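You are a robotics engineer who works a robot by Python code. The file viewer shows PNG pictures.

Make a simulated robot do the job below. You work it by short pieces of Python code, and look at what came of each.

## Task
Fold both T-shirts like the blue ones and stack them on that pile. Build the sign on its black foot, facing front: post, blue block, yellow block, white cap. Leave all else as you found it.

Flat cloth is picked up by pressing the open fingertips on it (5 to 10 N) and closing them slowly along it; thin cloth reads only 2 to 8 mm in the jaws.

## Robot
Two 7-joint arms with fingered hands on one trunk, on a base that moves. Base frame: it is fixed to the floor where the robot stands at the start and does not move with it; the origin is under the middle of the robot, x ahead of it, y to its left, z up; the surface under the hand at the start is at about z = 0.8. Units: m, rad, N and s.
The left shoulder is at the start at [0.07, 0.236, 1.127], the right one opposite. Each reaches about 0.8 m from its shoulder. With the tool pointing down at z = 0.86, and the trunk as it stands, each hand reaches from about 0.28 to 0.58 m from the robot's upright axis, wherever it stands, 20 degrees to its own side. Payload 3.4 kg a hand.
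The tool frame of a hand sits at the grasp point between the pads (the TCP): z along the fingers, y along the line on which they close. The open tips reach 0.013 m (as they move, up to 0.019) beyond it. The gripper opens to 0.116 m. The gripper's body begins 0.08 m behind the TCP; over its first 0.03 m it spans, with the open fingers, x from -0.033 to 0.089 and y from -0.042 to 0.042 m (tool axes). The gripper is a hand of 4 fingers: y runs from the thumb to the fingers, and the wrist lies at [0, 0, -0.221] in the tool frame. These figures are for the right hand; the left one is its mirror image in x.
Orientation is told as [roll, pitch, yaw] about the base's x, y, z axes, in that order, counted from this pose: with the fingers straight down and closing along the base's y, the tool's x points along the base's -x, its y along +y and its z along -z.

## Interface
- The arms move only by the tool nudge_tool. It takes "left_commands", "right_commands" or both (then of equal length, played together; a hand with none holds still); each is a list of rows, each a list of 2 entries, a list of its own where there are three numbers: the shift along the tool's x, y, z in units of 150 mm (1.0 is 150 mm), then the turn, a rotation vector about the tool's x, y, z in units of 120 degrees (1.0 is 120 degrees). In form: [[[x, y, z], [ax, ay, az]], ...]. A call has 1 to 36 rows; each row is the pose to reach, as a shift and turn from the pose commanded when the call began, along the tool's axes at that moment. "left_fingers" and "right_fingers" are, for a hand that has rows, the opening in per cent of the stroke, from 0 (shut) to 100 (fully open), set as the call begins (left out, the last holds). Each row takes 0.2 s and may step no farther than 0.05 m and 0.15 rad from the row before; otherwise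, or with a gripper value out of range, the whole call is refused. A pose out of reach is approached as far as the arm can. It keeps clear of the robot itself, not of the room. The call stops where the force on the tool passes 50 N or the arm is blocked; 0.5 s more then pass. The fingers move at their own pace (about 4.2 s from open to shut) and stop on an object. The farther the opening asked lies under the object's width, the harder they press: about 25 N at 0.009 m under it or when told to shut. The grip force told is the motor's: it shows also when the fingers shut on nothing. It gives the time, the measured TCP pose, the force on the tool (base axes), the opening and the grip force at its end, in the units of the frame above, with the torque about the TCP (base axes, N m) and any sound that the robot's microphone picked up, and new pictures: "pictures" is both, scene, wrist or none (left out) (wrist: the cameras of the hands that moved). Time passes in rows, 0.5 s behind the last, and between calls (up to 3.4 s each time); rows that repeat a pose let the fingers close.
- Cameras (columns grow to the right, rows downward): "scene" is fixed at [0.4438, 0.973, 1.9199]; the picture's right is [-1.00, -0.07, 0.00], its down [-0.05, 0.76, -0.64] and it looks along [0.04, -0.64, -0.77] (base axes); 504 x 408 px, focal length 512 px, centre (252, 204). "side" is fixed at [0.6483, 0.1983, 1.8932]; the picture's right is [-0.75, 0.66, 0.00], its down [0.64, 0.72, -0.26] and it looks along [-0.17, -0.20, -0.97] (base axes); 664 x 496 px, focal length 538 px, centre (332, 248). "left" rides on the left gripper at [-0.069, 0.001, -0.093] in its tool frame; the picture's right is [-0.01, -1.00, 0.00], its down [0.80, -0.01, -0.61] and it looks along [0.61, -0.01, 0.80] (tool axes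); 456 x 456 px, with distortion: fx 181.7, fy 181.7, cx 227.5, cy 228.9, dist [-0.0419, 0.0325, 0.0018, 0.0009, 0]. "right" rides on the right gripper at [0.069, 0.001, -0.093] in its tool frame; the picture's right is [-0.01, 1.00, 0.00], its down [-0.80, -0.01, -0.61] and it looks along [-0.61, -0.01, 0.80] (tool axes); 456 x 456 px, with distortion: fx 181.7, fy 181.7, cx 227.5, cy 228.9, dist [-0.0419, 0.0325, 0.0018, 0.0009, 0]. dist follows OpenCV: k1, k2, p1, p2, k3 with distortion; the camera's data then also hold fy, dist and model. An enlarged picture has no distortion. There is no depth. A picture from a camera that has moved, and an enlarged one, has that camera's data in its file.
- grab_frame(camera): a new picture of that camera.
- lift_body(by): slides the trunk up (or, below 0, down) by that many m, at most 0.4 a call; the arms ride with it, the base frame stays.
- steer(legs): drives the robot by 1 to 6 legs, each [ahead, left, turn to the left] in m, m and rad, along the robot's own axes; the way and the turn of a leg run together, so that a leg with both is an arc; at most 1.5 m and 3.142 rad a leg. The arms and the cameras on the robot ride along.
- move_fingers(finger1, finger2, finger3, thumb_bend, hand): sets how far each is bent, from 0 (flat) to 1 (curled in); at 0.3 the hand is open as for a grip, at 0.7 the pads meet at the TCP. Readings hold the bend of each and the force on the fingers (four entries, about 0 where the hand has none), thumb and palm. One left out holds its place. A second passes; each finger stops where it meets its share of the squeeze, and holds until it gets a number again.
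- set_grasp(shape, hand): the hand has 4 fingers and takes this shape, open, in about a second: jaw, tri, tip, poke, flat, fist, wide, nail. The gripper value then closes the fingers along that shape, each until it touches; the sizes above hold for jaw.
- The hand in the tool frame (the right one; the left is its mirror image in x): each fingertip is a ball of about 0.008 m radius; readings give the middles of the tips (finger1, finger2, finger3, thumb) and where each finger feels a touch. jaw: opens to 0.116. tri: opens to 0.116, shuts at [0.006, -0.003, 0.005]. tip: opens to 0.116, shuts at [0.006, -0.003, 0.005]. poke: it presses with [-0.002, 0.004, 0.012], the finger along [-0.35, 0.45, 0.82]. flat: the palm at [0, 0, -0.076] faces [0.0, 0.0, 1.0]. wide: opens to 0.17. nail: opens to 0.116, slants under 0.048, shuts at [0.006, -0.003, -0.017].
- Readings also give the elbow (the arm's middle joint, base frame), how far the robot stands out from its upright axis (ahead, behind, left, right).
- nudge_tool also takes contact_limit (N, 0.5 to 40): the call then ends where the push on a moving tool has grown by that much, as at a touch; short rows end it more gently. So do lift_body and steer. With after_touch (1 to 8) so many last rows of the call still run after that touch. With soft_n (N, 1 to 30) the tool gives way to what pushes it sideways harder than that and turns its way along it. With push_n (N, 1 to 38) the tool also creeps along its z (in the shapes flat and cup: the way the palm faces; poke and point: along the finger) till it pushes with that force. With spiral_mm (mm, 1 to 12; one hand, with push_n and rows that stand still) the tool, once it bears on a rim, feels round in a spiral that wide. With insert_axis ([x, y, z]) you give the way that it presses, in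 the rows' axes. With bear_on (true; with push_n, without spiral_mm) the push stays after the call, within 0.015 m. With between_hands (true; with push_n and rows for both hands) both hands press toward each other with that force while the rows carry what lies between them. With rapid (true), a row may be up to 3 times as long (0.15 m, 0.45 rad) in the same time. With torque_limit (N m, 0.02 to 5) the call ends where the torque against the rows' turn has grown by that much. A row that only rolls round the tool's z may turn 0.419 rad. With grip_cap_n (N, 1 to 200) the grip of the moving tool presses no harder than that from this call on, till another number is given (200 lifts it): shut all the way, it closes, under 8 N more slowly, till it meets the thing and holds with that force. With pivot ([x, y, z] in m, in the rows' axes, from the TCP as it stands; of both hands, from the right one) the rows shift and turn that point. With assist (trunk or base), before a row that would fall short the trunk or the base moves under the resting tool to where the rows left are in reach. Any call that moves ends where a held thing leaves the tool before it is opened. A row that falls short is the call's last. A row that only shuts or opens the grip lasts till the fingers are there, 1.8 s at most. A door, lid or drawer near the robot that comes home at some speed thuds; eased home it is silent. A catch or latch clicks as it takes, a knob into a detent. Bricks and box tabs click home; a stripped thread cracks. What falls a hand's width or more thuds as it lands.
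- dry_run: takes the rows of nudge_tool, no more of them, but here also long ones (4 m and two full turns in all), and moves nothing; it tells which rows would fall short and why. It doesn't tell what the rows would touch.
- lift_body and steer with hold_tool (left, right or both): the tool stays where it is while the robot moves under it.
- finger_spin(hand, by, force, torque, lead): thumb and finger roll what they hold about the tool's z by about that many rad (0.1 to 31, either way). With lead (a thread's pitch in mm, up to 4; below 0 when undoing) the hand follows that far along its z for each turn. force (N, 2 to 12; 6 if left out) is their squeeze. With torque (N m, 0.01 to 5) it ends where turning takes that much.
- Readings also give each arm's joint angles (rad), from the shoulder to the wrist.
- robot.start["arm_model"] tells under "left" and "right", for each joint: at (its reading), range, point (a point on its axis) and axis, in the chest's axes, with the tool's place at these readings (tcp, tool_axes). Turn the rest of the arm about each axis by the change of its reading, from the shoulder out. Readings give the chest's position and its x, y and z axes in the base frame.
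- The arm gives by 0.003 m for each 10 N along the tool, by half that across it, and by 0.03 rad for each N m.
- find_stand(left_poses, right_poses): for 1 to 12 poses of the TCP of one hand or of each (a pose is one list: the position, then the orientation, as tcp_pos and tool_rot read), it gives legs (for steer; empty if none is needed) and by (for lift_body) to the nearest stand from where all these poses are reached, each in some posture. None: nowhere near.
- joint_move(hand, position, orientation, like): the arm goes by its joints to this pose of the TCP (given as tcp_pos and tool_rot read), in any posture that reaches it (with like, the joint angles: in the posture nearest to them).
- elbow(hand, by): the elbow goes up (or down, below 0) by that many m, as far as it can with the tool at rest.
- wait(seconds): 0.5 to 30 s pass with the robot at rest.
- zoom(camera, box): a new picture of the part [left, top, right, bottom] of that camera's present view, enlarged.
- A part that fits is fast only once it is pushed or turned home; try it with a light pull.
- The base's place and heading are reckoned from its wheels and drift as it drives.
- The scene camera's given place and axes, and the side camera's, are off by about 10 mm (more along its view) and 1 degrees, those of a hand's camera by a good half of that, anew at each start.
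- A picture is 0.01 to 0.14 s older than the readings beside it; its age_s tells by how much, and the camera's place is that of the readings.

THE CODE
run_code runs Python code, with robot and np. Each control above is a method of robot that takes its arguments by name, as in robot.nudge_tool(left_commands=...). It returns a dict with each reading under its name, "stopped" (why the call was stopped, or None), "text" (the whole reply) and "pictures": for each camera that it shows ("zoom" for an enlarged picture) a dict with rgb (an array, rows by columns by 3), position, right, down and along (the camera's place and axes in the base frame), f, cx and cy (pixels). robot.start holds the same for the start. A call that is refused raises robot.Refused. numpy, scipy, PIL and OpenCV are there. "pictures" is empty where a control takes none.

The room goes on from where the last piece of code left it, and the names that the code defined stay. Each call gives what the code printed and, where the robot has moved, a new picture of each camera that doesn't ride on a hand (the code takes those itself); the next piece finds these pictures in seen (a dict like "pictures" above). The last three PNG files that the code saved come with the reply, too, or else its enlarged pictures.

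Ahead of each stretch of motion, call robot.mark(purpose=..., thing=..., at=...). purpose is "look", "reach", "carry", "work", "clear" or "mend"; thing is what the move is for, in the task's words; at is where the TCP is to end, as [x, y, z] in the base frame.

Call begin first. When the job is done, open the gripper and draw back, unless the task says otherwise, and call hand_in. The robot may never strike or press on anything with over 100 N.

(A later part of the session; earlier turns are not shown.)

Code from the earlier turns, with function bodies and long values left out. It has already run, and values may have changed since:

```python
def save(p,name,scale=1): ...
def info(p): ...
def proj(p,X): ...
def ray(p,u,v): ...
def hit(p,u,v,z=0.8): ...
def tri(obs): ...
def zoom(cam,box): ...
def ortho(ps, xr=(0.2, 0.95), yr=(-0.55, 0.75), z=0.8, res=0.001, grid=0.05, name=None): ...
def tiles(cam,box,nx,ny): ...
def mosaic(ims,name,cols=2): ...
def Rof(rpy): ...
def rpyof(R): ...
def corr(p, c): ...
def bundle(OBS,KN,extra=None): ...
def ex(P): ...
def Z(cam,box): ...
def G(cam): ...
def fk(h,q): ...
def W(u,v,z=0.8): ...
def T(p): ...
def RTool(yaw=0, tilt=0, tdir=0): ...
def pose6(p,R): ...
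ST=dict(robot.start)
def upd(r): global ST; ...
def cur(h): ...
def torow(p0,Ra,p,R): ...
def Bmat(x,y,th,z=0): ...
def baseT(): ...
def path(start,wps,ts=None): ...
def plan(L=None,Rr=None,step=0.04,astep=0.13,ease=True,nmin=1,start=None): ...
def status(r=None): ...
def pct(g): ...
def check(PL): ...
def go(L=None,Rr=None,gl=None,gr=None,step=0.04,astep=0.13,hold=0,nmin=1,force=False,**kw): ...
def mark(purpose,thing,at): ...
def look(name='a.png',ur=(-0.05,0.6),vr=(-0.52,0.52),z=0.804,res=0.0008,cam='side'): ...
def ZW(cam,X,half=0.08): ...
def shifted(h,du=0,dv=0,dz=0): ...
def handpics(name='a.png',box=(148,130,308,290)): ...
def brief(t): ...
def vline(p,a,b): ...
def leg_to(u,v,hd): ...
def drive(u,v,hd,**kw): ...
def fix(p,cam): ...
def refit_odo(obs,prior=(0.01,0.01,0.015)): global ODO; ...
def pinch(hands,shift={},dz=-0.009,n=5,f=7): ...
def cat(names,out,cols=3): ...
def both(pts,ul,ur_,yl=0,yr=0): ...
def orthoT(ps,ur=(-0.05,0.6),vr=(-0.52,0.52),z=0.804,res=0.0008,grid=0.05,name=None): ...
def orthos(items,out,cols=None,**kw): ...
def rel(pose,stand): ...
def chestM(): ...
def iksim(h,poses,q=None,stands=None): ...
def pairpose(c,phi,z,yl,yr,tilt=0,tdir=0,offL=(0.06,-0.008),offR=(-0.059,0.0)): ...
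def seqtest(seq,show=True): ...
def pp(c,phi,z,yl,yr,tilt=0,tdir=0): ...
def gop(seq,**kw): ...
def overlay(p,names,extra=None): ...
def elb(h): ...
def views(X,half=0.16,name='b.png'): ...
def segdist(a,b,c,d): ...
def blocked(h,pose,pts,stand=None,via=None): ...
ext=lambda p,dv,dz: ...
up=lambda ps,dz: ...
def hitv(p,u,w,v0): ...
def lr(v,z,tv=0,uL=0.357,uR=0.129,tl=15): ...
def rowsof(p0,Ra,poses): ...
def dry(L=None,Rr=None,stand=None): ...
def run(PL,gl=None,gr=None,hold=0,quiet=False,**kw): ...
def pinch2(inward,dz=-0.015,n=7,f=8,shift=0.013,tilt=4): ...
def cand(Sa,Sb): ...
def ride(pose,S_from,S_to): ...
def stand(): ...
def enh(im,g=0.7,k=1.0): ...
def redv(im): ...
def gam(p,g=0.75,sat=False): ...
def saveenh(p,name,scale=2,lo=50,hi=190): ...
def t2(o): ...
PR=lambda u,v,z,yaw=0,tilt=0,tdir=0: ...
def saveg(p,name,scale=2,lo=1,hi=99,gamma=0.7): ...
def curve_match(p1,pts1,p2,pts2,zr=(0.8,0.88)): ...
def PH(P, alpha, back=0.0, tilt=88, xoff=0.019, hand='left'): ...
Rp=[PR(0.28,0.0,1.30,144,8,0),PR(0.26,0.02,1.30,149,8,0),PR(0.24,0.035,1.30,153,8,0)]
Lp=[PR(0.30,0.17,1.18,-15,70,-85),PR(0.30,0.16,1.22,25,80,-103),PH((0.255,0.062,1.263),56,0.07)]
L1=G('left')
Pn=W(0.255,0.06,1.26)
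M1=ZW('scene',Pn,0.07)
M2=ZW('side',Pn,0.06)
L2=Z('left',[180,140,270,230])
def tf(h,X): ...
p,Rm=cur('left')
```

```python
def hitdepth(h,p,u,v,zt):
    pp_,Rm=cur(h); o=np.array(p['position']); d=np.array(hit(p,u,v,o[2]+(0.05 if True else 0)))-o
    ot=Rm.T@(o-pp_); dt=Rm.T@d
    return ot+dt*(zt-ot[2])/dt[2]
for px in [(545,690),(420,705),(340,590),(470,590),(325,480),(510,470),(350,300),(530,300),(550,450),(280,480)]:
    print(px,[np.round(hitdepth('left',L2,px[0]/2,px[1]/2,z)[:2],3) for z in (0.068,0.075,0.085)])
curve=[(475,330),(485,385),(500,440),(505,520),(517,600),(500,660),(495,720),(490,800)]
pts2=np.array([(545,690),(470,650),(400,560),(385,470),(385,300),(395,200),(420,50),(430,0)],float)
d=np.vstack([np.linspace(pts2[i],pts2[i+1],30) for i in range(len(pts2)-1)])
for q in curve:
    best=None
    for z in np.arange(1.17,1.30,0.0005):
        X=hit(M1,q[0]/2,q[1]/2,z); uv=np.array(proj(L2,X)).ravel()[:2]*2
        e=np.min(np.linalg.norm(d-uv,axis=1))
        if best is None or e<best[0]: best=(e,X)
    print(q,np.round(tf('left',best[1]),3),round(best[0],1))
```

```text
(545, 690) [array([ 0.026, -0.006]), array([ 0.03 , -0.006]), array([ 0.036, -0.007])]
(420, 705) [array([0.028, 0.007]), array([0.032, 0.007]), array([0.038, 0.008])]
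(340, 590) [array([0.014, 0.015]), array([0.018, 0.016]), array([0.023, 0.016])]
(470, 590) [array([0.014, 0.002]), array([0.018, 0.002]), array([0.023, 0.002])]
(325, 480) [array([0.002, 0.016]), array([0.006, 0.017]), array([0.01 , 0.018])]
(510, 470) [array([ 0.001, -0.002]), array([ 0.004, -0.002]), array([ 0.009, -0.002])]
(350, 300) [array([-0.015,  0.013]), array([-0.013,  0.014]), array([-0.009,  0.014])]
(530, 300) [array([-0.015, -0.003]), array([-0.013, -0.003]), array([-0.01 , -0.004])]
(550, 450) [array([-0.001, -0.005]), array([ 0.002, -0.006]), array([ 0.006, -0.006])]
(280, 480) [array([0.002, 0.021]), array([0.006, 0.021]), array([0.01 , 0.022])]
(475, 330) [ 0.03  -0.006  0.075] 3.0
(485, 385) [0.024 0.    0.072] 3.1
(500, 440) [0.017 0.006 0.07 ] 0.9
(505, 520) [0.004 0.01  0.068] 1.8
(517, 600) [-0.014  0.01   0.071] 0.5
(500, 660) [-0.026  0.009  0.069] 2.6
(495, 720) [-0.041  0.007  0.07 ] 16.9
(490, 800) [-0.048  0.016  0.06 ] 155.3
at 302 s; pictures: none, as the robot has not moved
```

```python
r=robot.move_fingers(hand='left',finger1=0.25,thumb_bend=0.25,finger2=0.635,finger3=0.635); upd(r)
print(r['left_fingertips'],r['left_bend'])
L3=Z('left',[170,130,280,260]); saveg(L3,'a.png',2)
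```

```text
[[-0.0188, 0.0585, 0.0048], [0.0192, 0.0184, 0.0045], [0.0186, -0.0179, 0.0051], [-0.019, -0.0708, 0.003]] [0.35, 0.63, 0.63, 0.24]
at 303 s; pictures: scene, side, a.png
```

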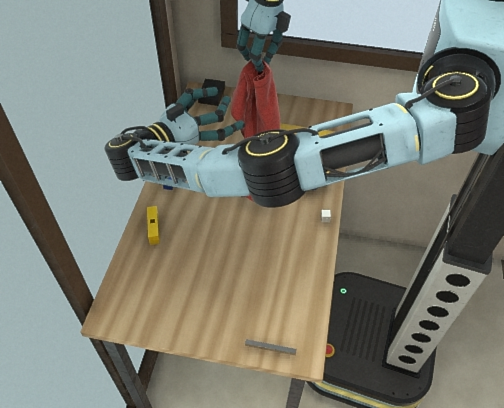

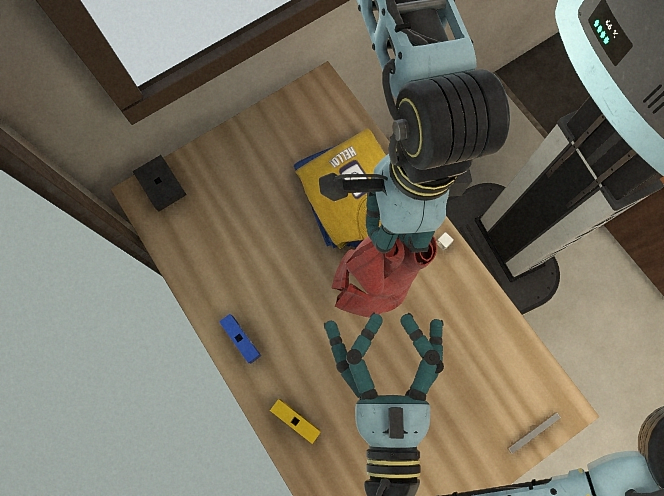

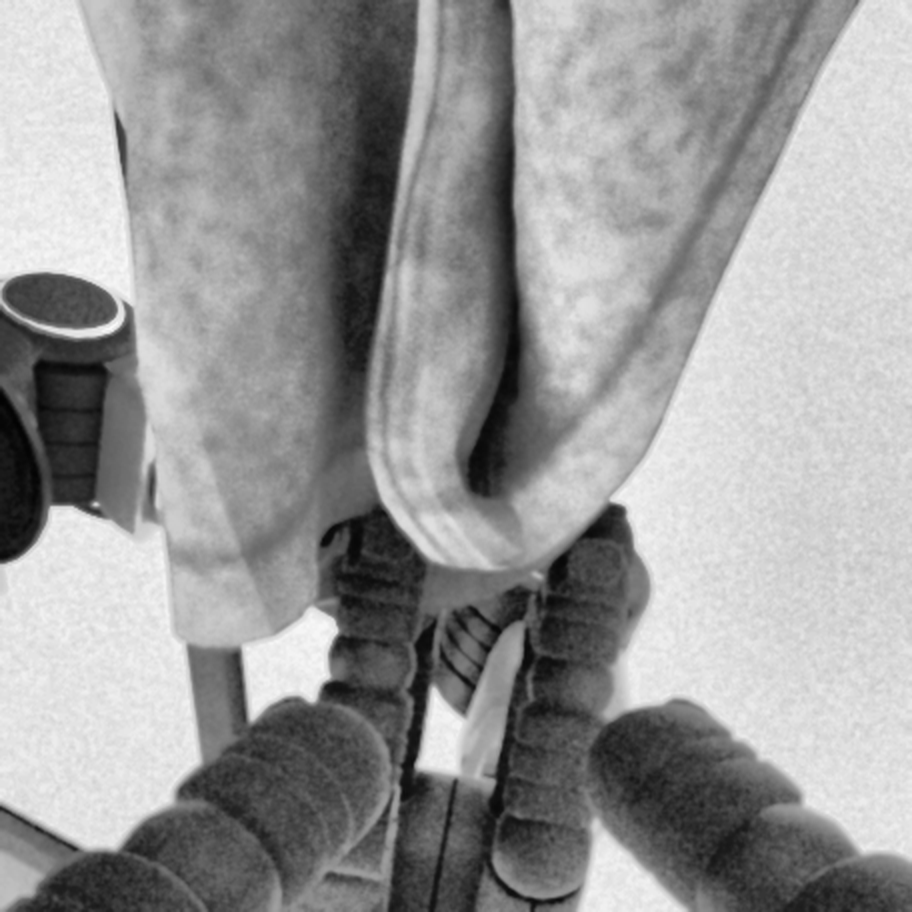

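```python
p,Rm=cur('left')
P1=(p+Rm@np.array([-0.005,0.006,0.045]),Rm); P2=(p+Rm@np.array([-0.005,0.0065,0.072]),Rm)
r=go(L=[P1,P2],step=0.012)
print(r['left_fingertips'],r['left_finger forces'])
L3=Z('left',[160,150,300,290]); saveg(L3,'a.png',2)
M1=ZW('scene',Pn,0.06); saveenh(M1,'b.png',2,20,190)
M2=ZW('side',Pn,0.05); saveenh(M2,'c.png',1.6,20,190)
```

```text
left T [0.2522 0.0696 1.2399] z-ax [-0.56 -0.83 -0.03] y-ax [-0.83  0.56  0.  ] F [ 0.9 -0.7 -3. ] gap 0.1264 grip 0.1 q [1.34, 0.71, -1.79, 1.2, -0.04, 1.49, -0.4]
right T [0.2401 0.0351 1.2999] z-ax [ 0.14  0.   -0.99] y-ax [-0.45 -0.89 -0.06] F [-0.1 -0.3 -0.2] gap 0.0 grip 25.1 q [1.86, 0.18, -1.59, 1.58, 1.72, -1.56, -2.97]
   left joints allow a turn about the tool's z of : [2.967, -3.665]
t 305.6 base (array([-0.2064,  0.0511]), np.float64(-8.19), 1.4259)
[[-0.0193, 0.0698, 0.0026], [0.0192, 0.0184, 0.0045], [0.0186, -0.0179, 0.0051], [-0.019, -0.0708, 0.003]] [0.0, 0.0, 0.0, 0.1, 0.0, 0.1]
at 306 s; pictures: scene, side, a.png, b.png, c.png
```

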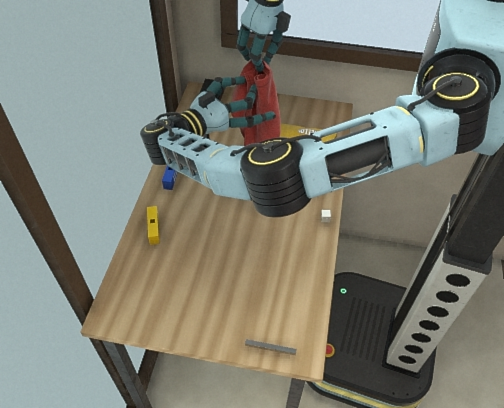

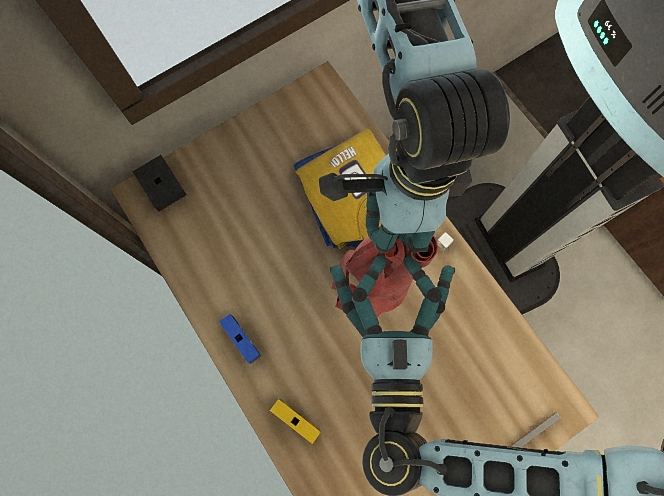

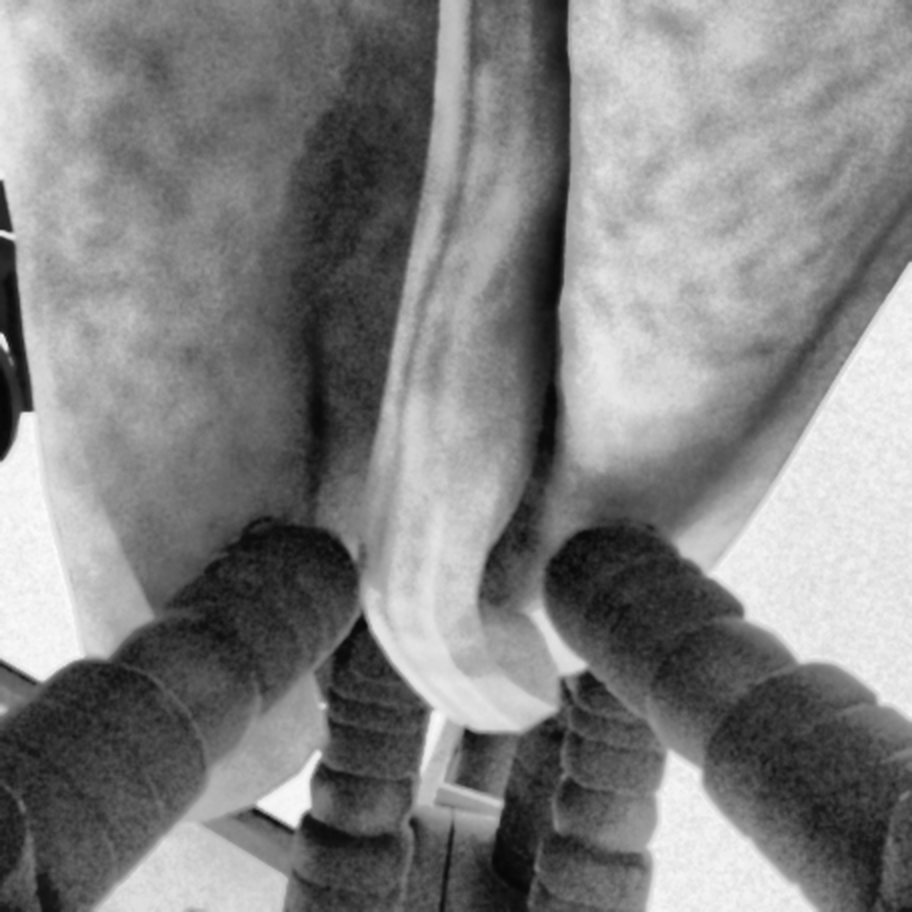

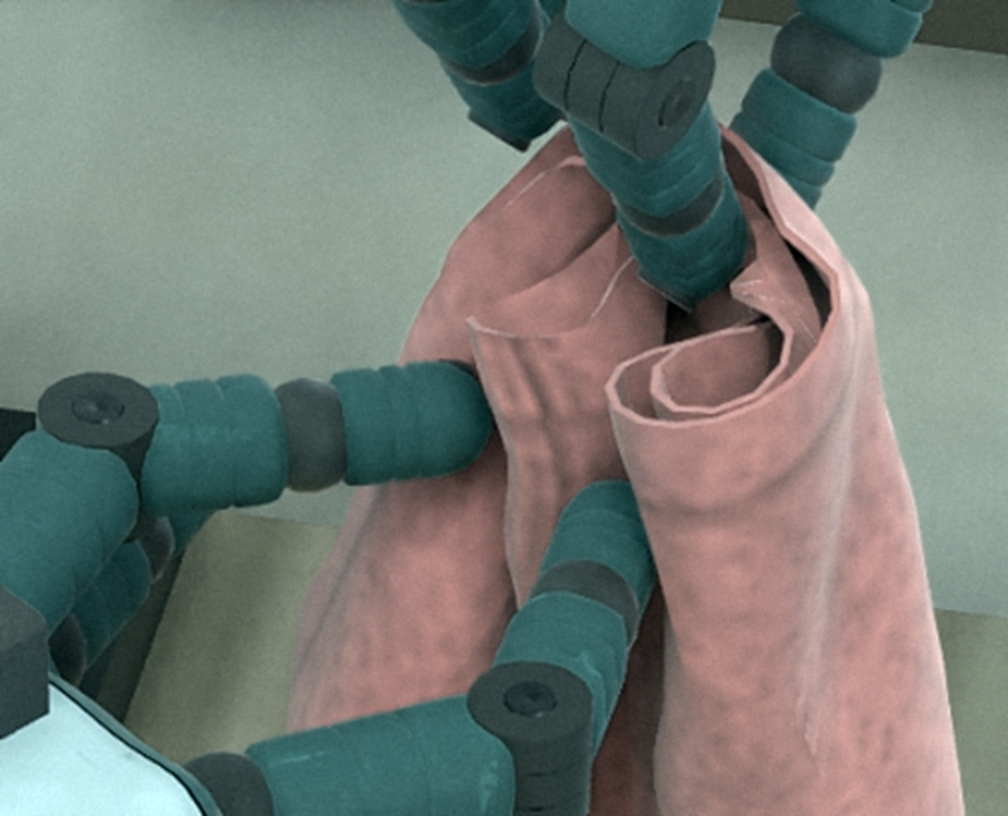

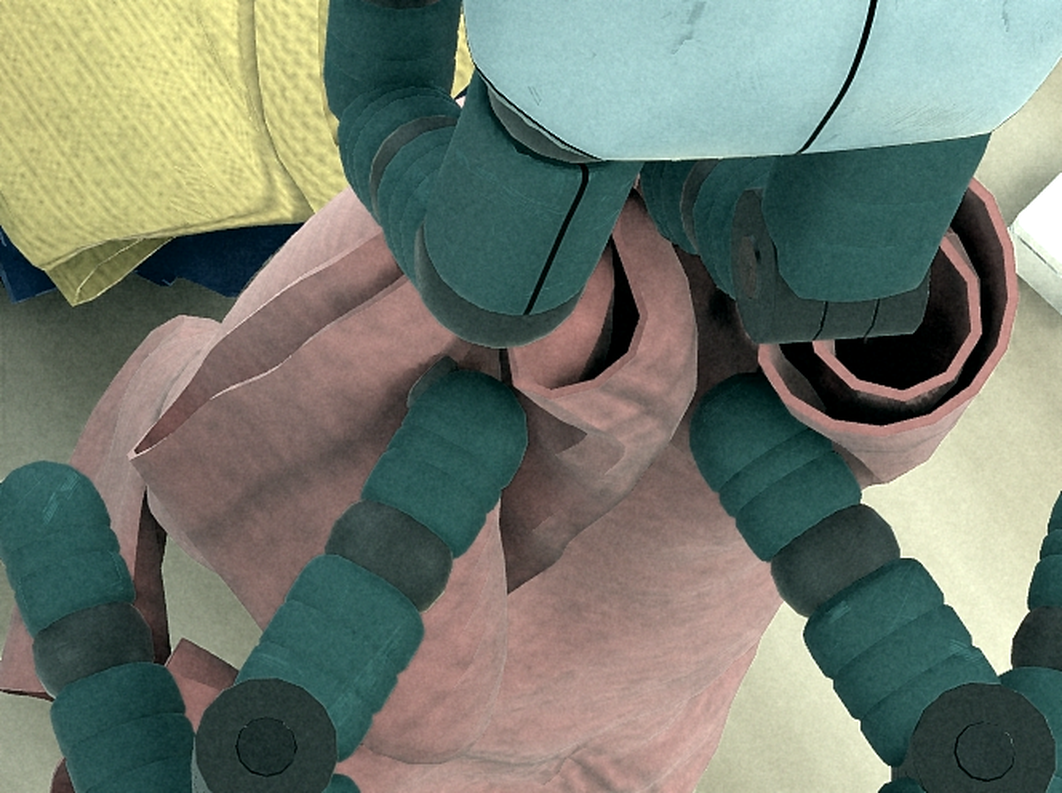

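```python
p,Rm=cur('left')
r=go(L=[(p+Rm@np.array([0.001,0.0,0.0045]),Rm)],step=0.005,quiet=True)
r=robot.move_fingers(hand='left',finger2=0.8,finger3=0.8); upd(r)
print(r['left_fingertips'],r['left_bend'],r['left_finger forces'],r['left_grip_force'])
L3=Z('left',[160,150,300,290]); saveg(L3,'a.png',2)
M1=ZW('scene',Pn,0.06); saveenh(M1,'b.png',2,20,190)
M2=ZW('side',Pn,0.05); saveenh(M2,'c.png',1.6,20,190)
```

```text
[[-0.0193, 0.0698, 0.0026], [0.0189, 0.0077, 0.0025], [0.0188, -0.0081, 0.0024], [-0.019, -0.0708, 0.003]] [0.25, 0.71, 0.71, 0.24] [0.0, 0.1, 0.0, 0.0, 0.1, 0.0] 0.1
at 310 s; pictures: scene, side, a.png, b.png, c.png
```

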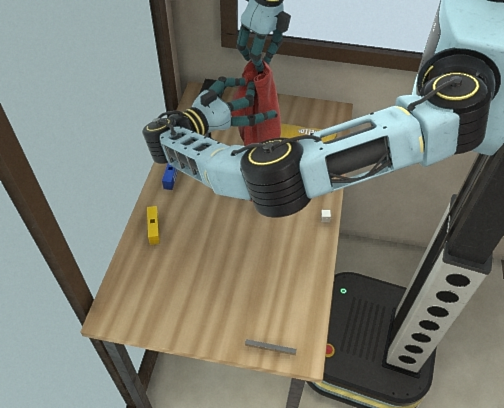

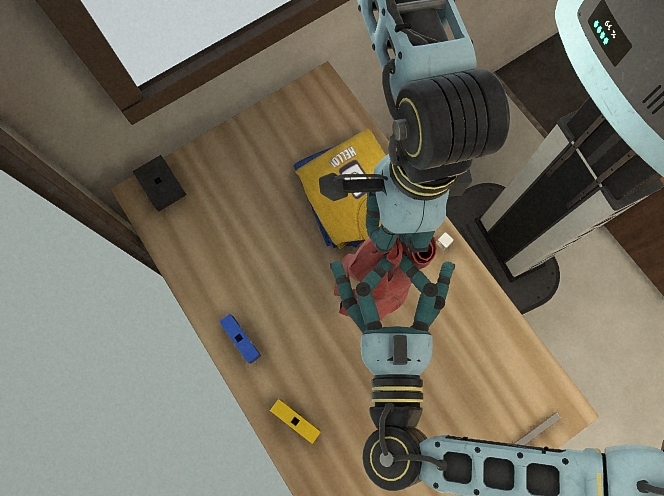

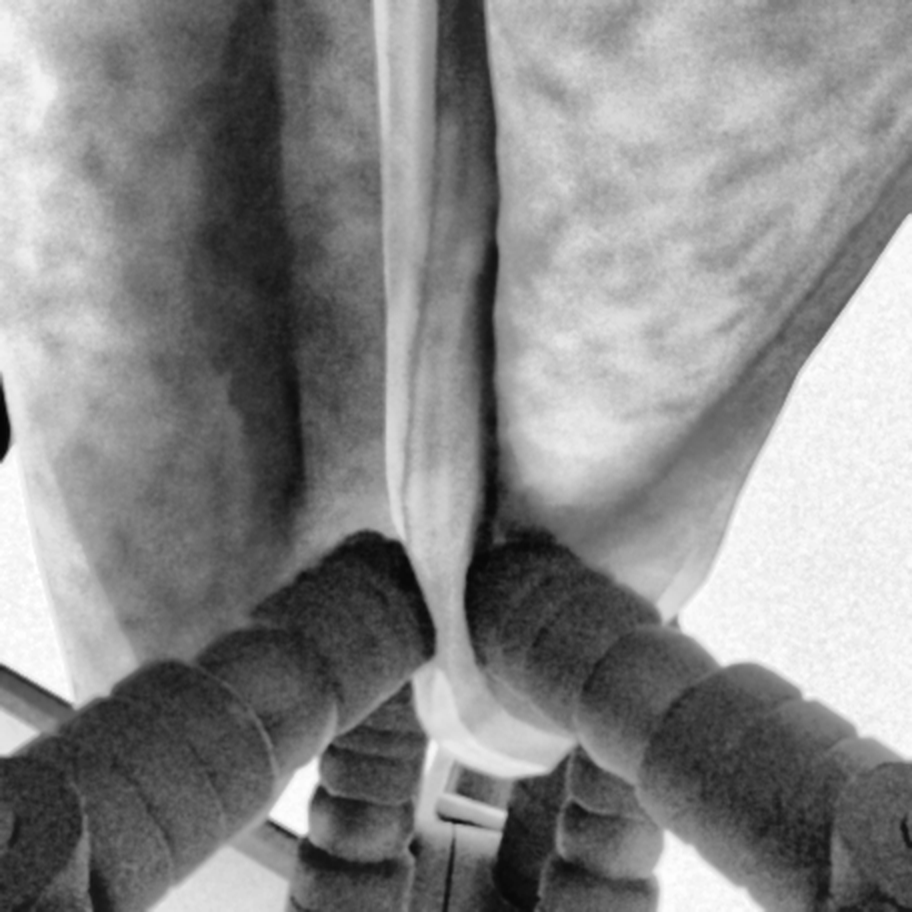

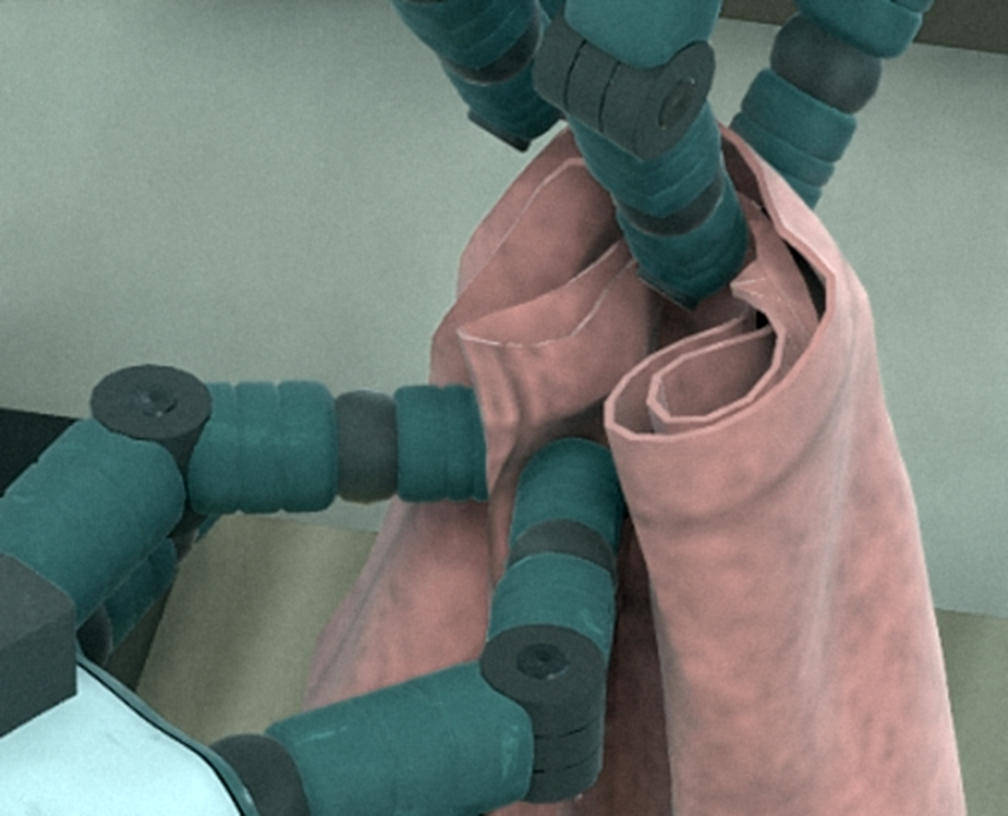

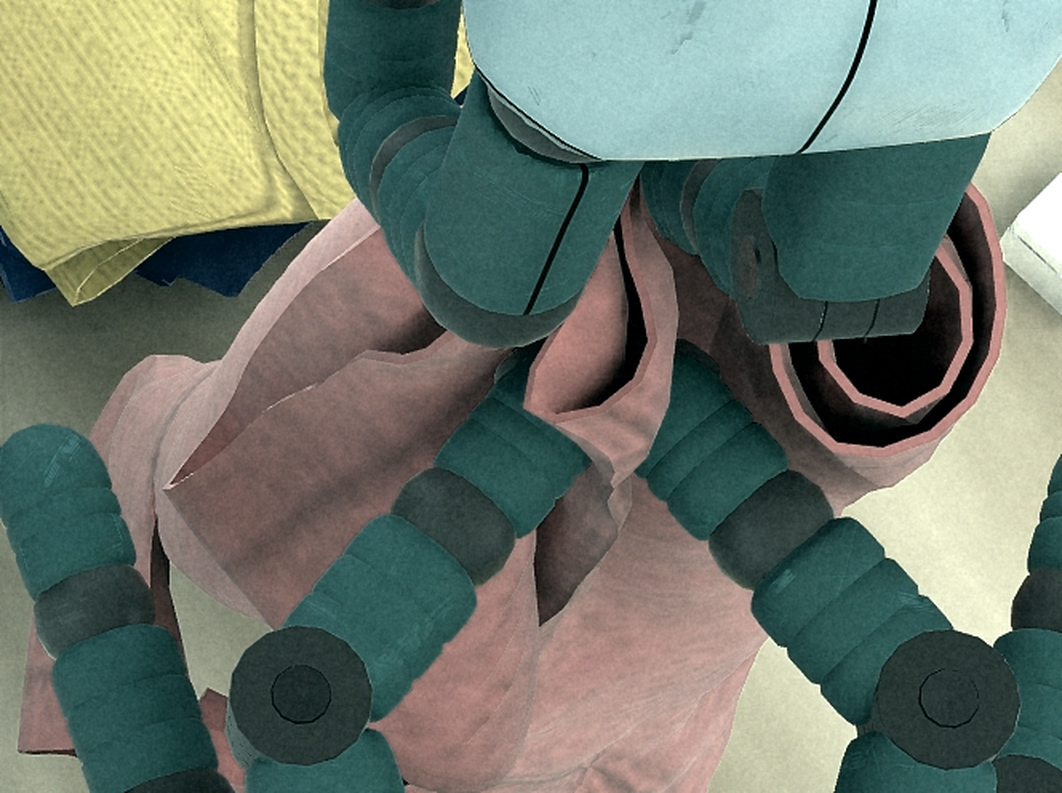

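```python
p,Rm=cur('left')
r=go(L=[(p+Rm@np.array([0.0,0.0,-0.016]),Rm)],step=0.004,contact_limit=3.5)
print(r['stopped'],r['left_fingertips'],r['left_finger forces'],r['left_grip_force'])
L3=Z('left',[160,150,300,290]); saveg(L3,'a.png',2)
M1=ZW('scene',Pn,0.06); saveenh(M1,'b.png',2,20,190)
```

```text
left T [0.2583 0.0784 1.2412] z-ax [-0.56 -0.83 -0.03] y-ax [-0.83  0.56  0.  ] F [-0.4 -1.9 -2.5] gap 0.1264 grip 0.1 q [1.34, 0.71, -1.78, 1.17, -0.04, 1.53, -0.4]
right T [0.2402 0.0353 1.2997] z-ax [ 0.14  0.   -0.99] y-ax [-0.45 -0.89 -0.06] F [ 0.7  0.6 -1.1] gap 0.0 grip 25.3 q [1.86, 0.18, -1.59, 1.58, 1.72, -1.56, -2.97]
   left joints allow a turn about the tool's z of : [2.967, -3.665]
t 311.9 base (array([-0.2064,  0.0511]), np.float64(-8.19), 1.4259)
None [[-0.0193, 0.0698, 0.0026], [0.0189, 0.0077, 0.0025], [0.0188, -0.0081, 0.0024], [-0.019, -0.0708, 0.003]] [0.0, 0.0, 0.0, 0.0, 0.0, 0.0] 0.1
at 313 s; pictures: scene, side, a.png, b.png
```

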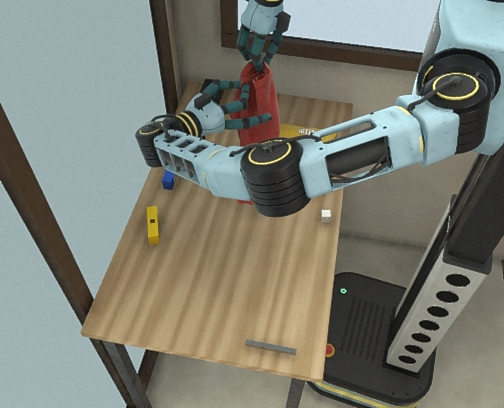

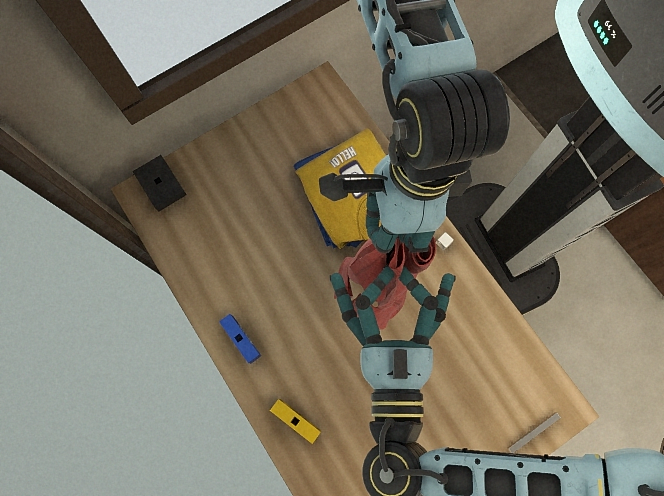

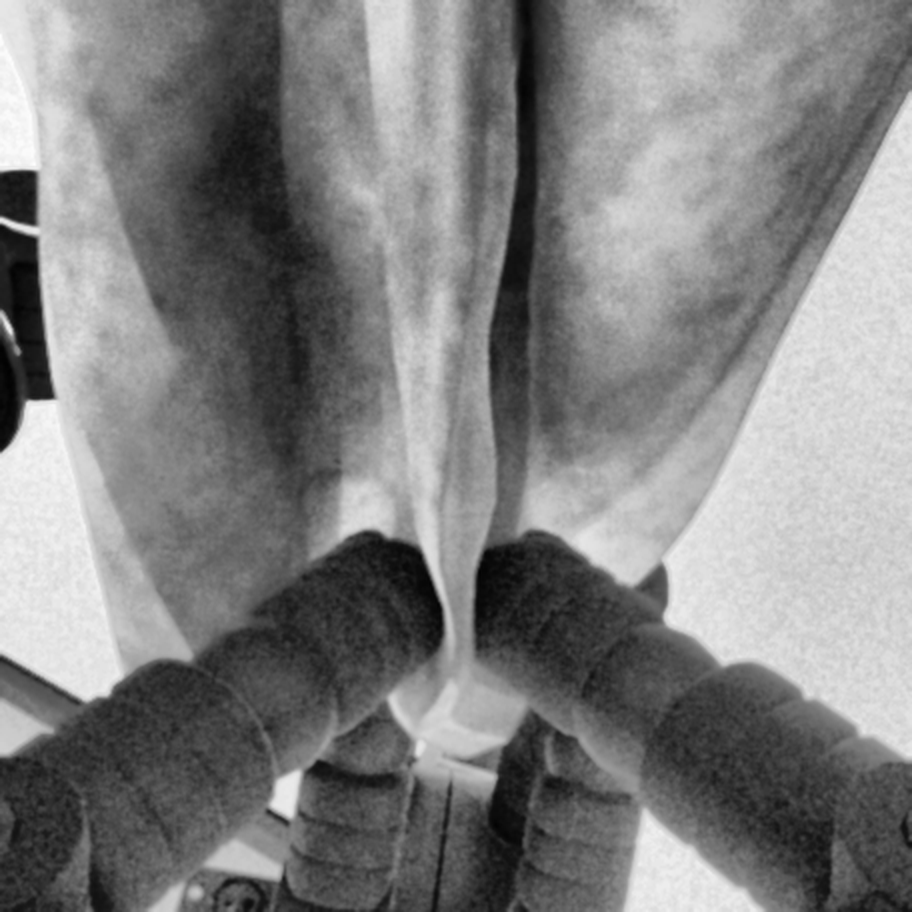

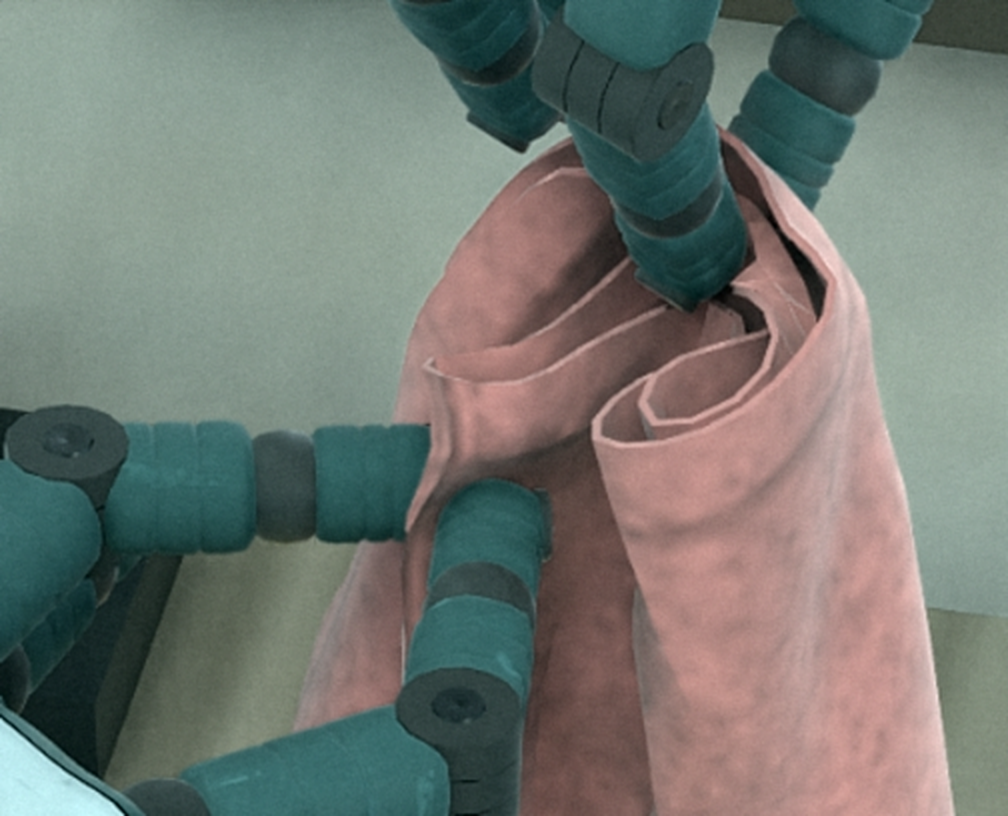

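```python
Lp=[PR(0.275,0.095,1.255,52,80,232),PR(0.31,0.10,1.30,35,50,222),PR(0.35,0.085,1.345,15,18,215),PR(0.37,0.07,1.37,0,12,0)]
Rp=[PR(0.225,0.01,1.325,143,10,0),PR(0.19,-0.06,1.31,110,15,20),PR(0.17,-0.11,1.22,70,35,40),PR(0.19,-0.10,1.11,42,55,42)]
print(dry(L=Lp,Rr=Rp))
PL=plan(Lp,Rp,0.04,0.14); print(len(PL[0]) if isinstance(PL,(list,tuple)) else {k:len(v) for k,v in PL.items()})
print(iksim('right',Rp)); print(iksim('left',Lp))
```

```text
every row is in reach
{'left': 17, 'right': 17}
[(array([ 1.91280232,  0.27765826, -1.56475027,  1.70112544,  1.7420974 ,
       -1.57706614, -2.77901208]), array([ 0.07748402, -0.27348068,  1.51689171]), np.float64(5.334556476602075e-06), np.float64(0.22295792171811168)), (array([ 1.91017963,  0.65664899, -1.5798451 ,  2.09634589,  1.68846415,
       -1.4555516 , -2.17884995]), array([ 0.02989715, -0.36458485,  1.50360173]), np.float64(0.0001543524409293262), np.float64(0.4169241087068851)), (array([ 1.6220959 ,  1.2180005 , -1.72628651,  2.48302369,  1.19852509,
       -0.94500748, -1.55949512]), array([-0.08332686, -0.45218381,  1.42772741]), np.float64(6.412693857674258e-06), np.float64(0.030246305575397425)), (array([ 0.98283264,  1.22632764, -1.68549792,  2.27943501,  0.21711883,
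       -0.37257713, -0.68990031]), array([-0.10707062, -0.4497748 ,  1.35710345]), np.float64(8.965108997630117e-06), np.float64(0.2338349916443616))]
[(array([ 1.44147576,  0.65874768, -1.80913517,  1.04929396, -0.13777392,
        1.63667133, -0.34480552]), array([0.14652155, 0.38839953, 1.38893917]), np.float64(8.891576988401473e-06), np.float64(0.3704586663861906)), (array([ 1.74396659,  0.49154787, -1.87840765,  0.92496674, -0.47564033,
        1.74069785, -0.38203002]), array([0.16188811, 0.34543337, 1.4609602 ]), np.float64(4.209896003504417e-06), np.float64(0.266432150552083)), (array([ 1.97932212,  0.28938583, -1.94260629,  0.88428359, -0.81111301,
        1.71889024, -0.59903419]), array([0.15451507, 0.29340669, 1.52335826]), np.float64(4.278143582502195e-06), np.float64(0.28823975712169414)), (array([ 2.19005357,  0.31381441, -2.00741772,  1.26125256, -1.12295236,
        1.44503259, -0.6044574 ]), array([0.12954289, 0.30430306, 1.57155575]), np.float64(1.3665748828465742e-06), np.float64(0.5582122841008395))]
at 315 s; pictures: scene, side
```

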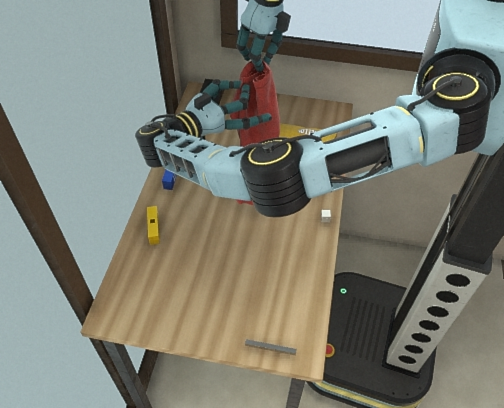

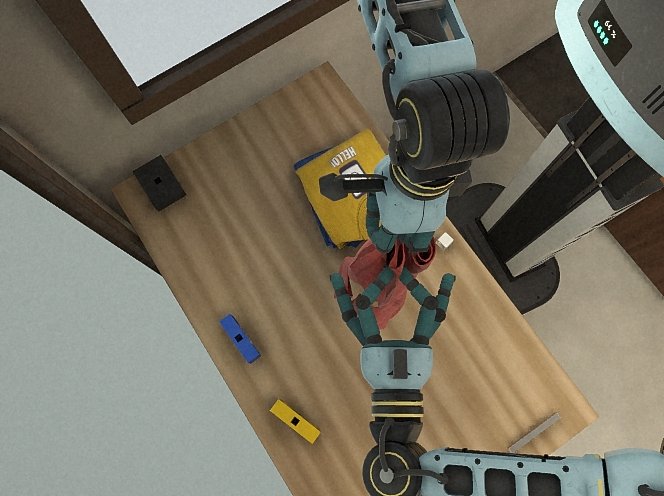

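```python
mark('work','red T-shirt',W(0.37,0.07,1.37))
r=go(Rr=[PR(0.237,0.03,1.312,152,8,0)],gr=0.035,step=0.003,quiet=True)
Rp=[PR(0.22,0.0,1.33,140,10,0),PR(0.20,-0.05,1.32,110,15,20),PR(0.19,-0.09,1.29,80,22,30),PR(0.20,-0.12,1.24,55,35,35)]
r=go(L=Lp,Rr=Rp,astep=0.14)
print(elb('left'),elb('right'))
r=drive(-0.20,0.105,-16,hold_tool='left')
print(elb('left'),elb('right'))
L1=G('left'); R1=G('right')
mosaic([L1['rgb'],R1['rgb']],'a.png')
Pn=W(0.34,0.06,1.1)
M1=ZW('scene',Pn,0.3); saveenh(M1,'b.png',2,20,190)
M2=ZW('side',Pn,0.2); saveenh(M2,'c.png',1.6,20,190)
```

```text
left T [0.3691 0.0697 1.3698] z-ax [ 0.21 -0.   -0.98] y-ax [ 0.  1. -0.] F [-0.7  0.2  0. ] gap 0.1264 grip 0.1 q [2.2, 0.33, -2.0, 1.29, -1.13, 1.44, -0.6]
right T [ 0.1995 -0.1198  1.24  ] z-ax [ 0.46  0.33 -0.82] y-ax [-0.77  0.61 -0.19] F [ 0.7 -0.  -0.1] gap 0.034 grip 0.1 q [1.69, 1.17, -1.71, 2.4, 1.26, -0.99, -1.33]
   left joints allow a turn about the tool's z of : [2.443, -3.84]
   right joints allow a turn about the tool's z of : [4.363, -1.745]
t 321.7 base (array([-0.2064,  0.0511]), np.float64(-8.19), 1.4271)
[0.12648503 0.30843567 1.574     ] [-0.07175793 -0.4471577   1.439     ]
leg [-0.005  0.054 -0.136]
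left T [0.3689 0.0675 1.3703] z-ax [ 0.21  0.   -0.98] y-ax [0. 1. 0.] F [-0.7  0.4 -0.8] gap 0.1264 grip 0.0 q [2.23, 0.39, -2.03, 1.36, -1.13, 1.45, -0.45]
right T [ 0.1786 -0.1208  1.2394] z-ax [ 0.51  0.26 -0.82] y-ax [-0.68  0.71 -0.19] F [ 1.1 -0.   0. ] gap 0.034 grip 0.0 q [1.69, 1.17, -1.71, 2.4, 1.26, -0.99, -1.33]
t 323.8 base (array([-0.1979,  0.1053]), np.float64(-15.92), 1.4271)
[0.1622524 0.3314725 1.579    ] [-0.13515306 -0.4068059   1.439     ]
at 325 s; pictures: scene, side, a.png, b.png, c.png
```

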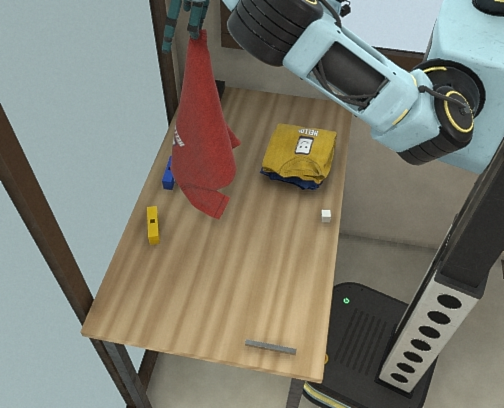

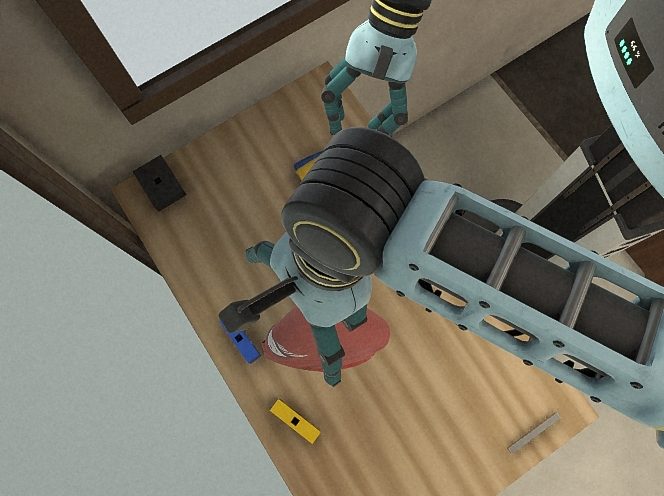

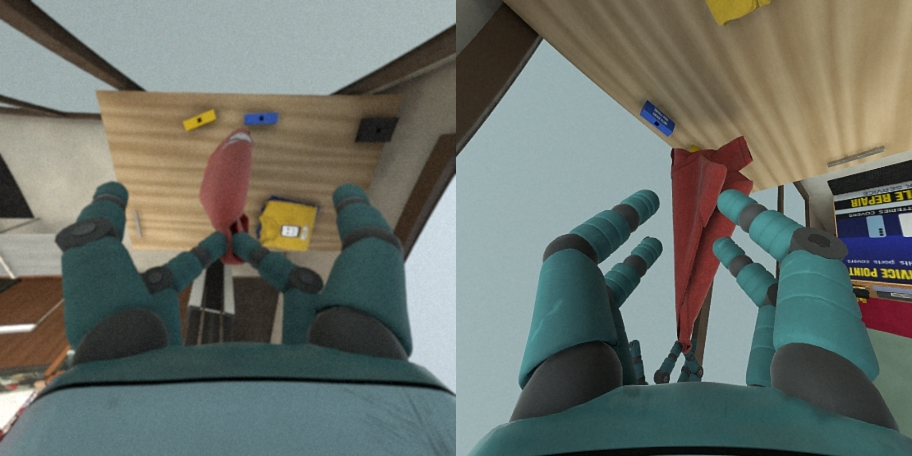

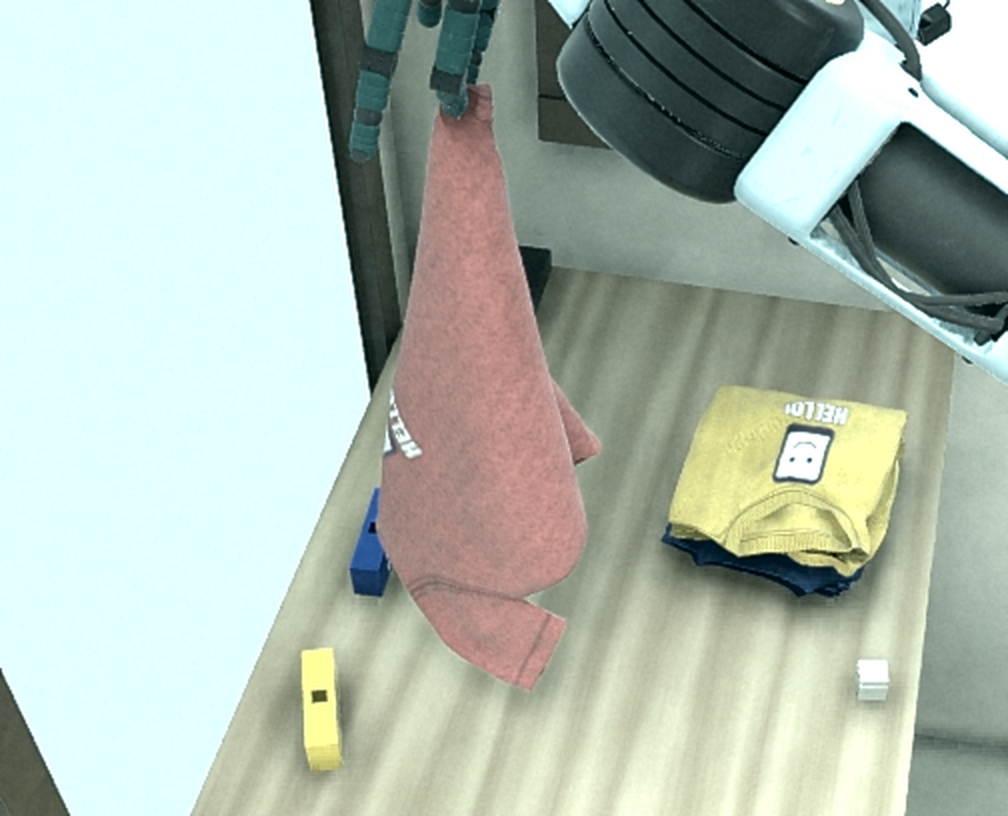

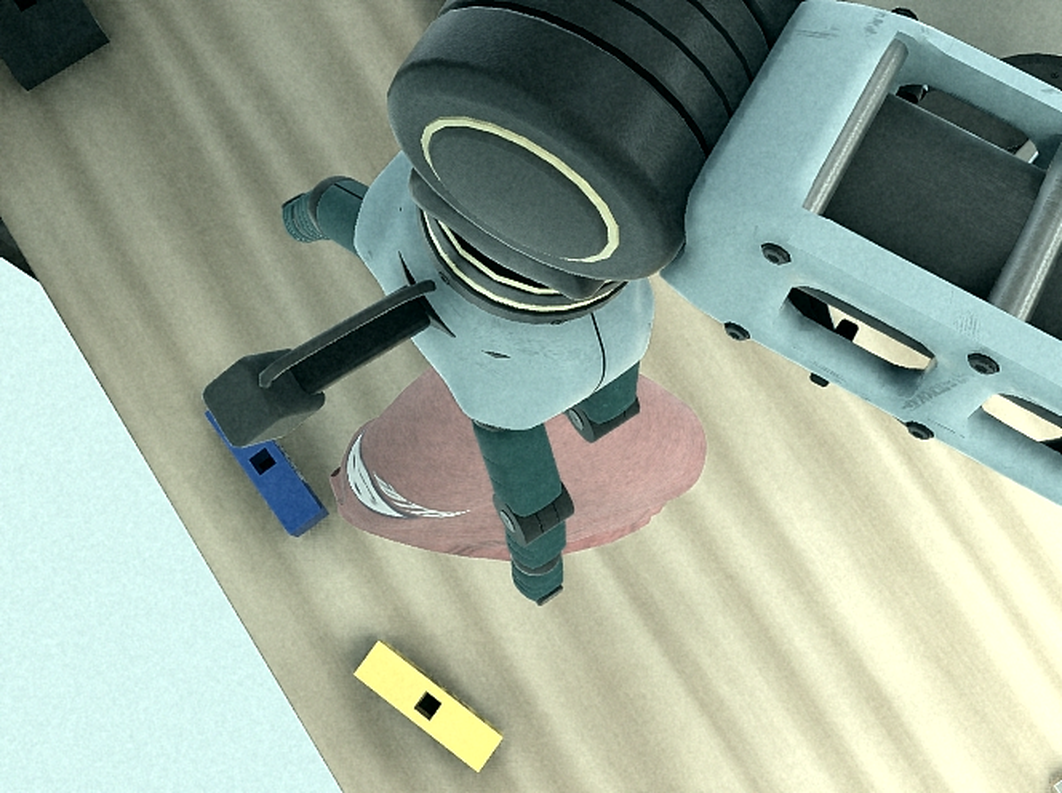

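```python
R2=Z('right',[185,125,325,265]); saveg(R2,'a.png',2)
R3=Z('right',[170,220,310,360]); saveg(R3,'b.png',2)
M3=Z('scene',[190,100,270,190]); saveenh(M3,'c.png',2,20,190)
```

```text
at 325 s; pictures: a.png, b.png, c.png
```

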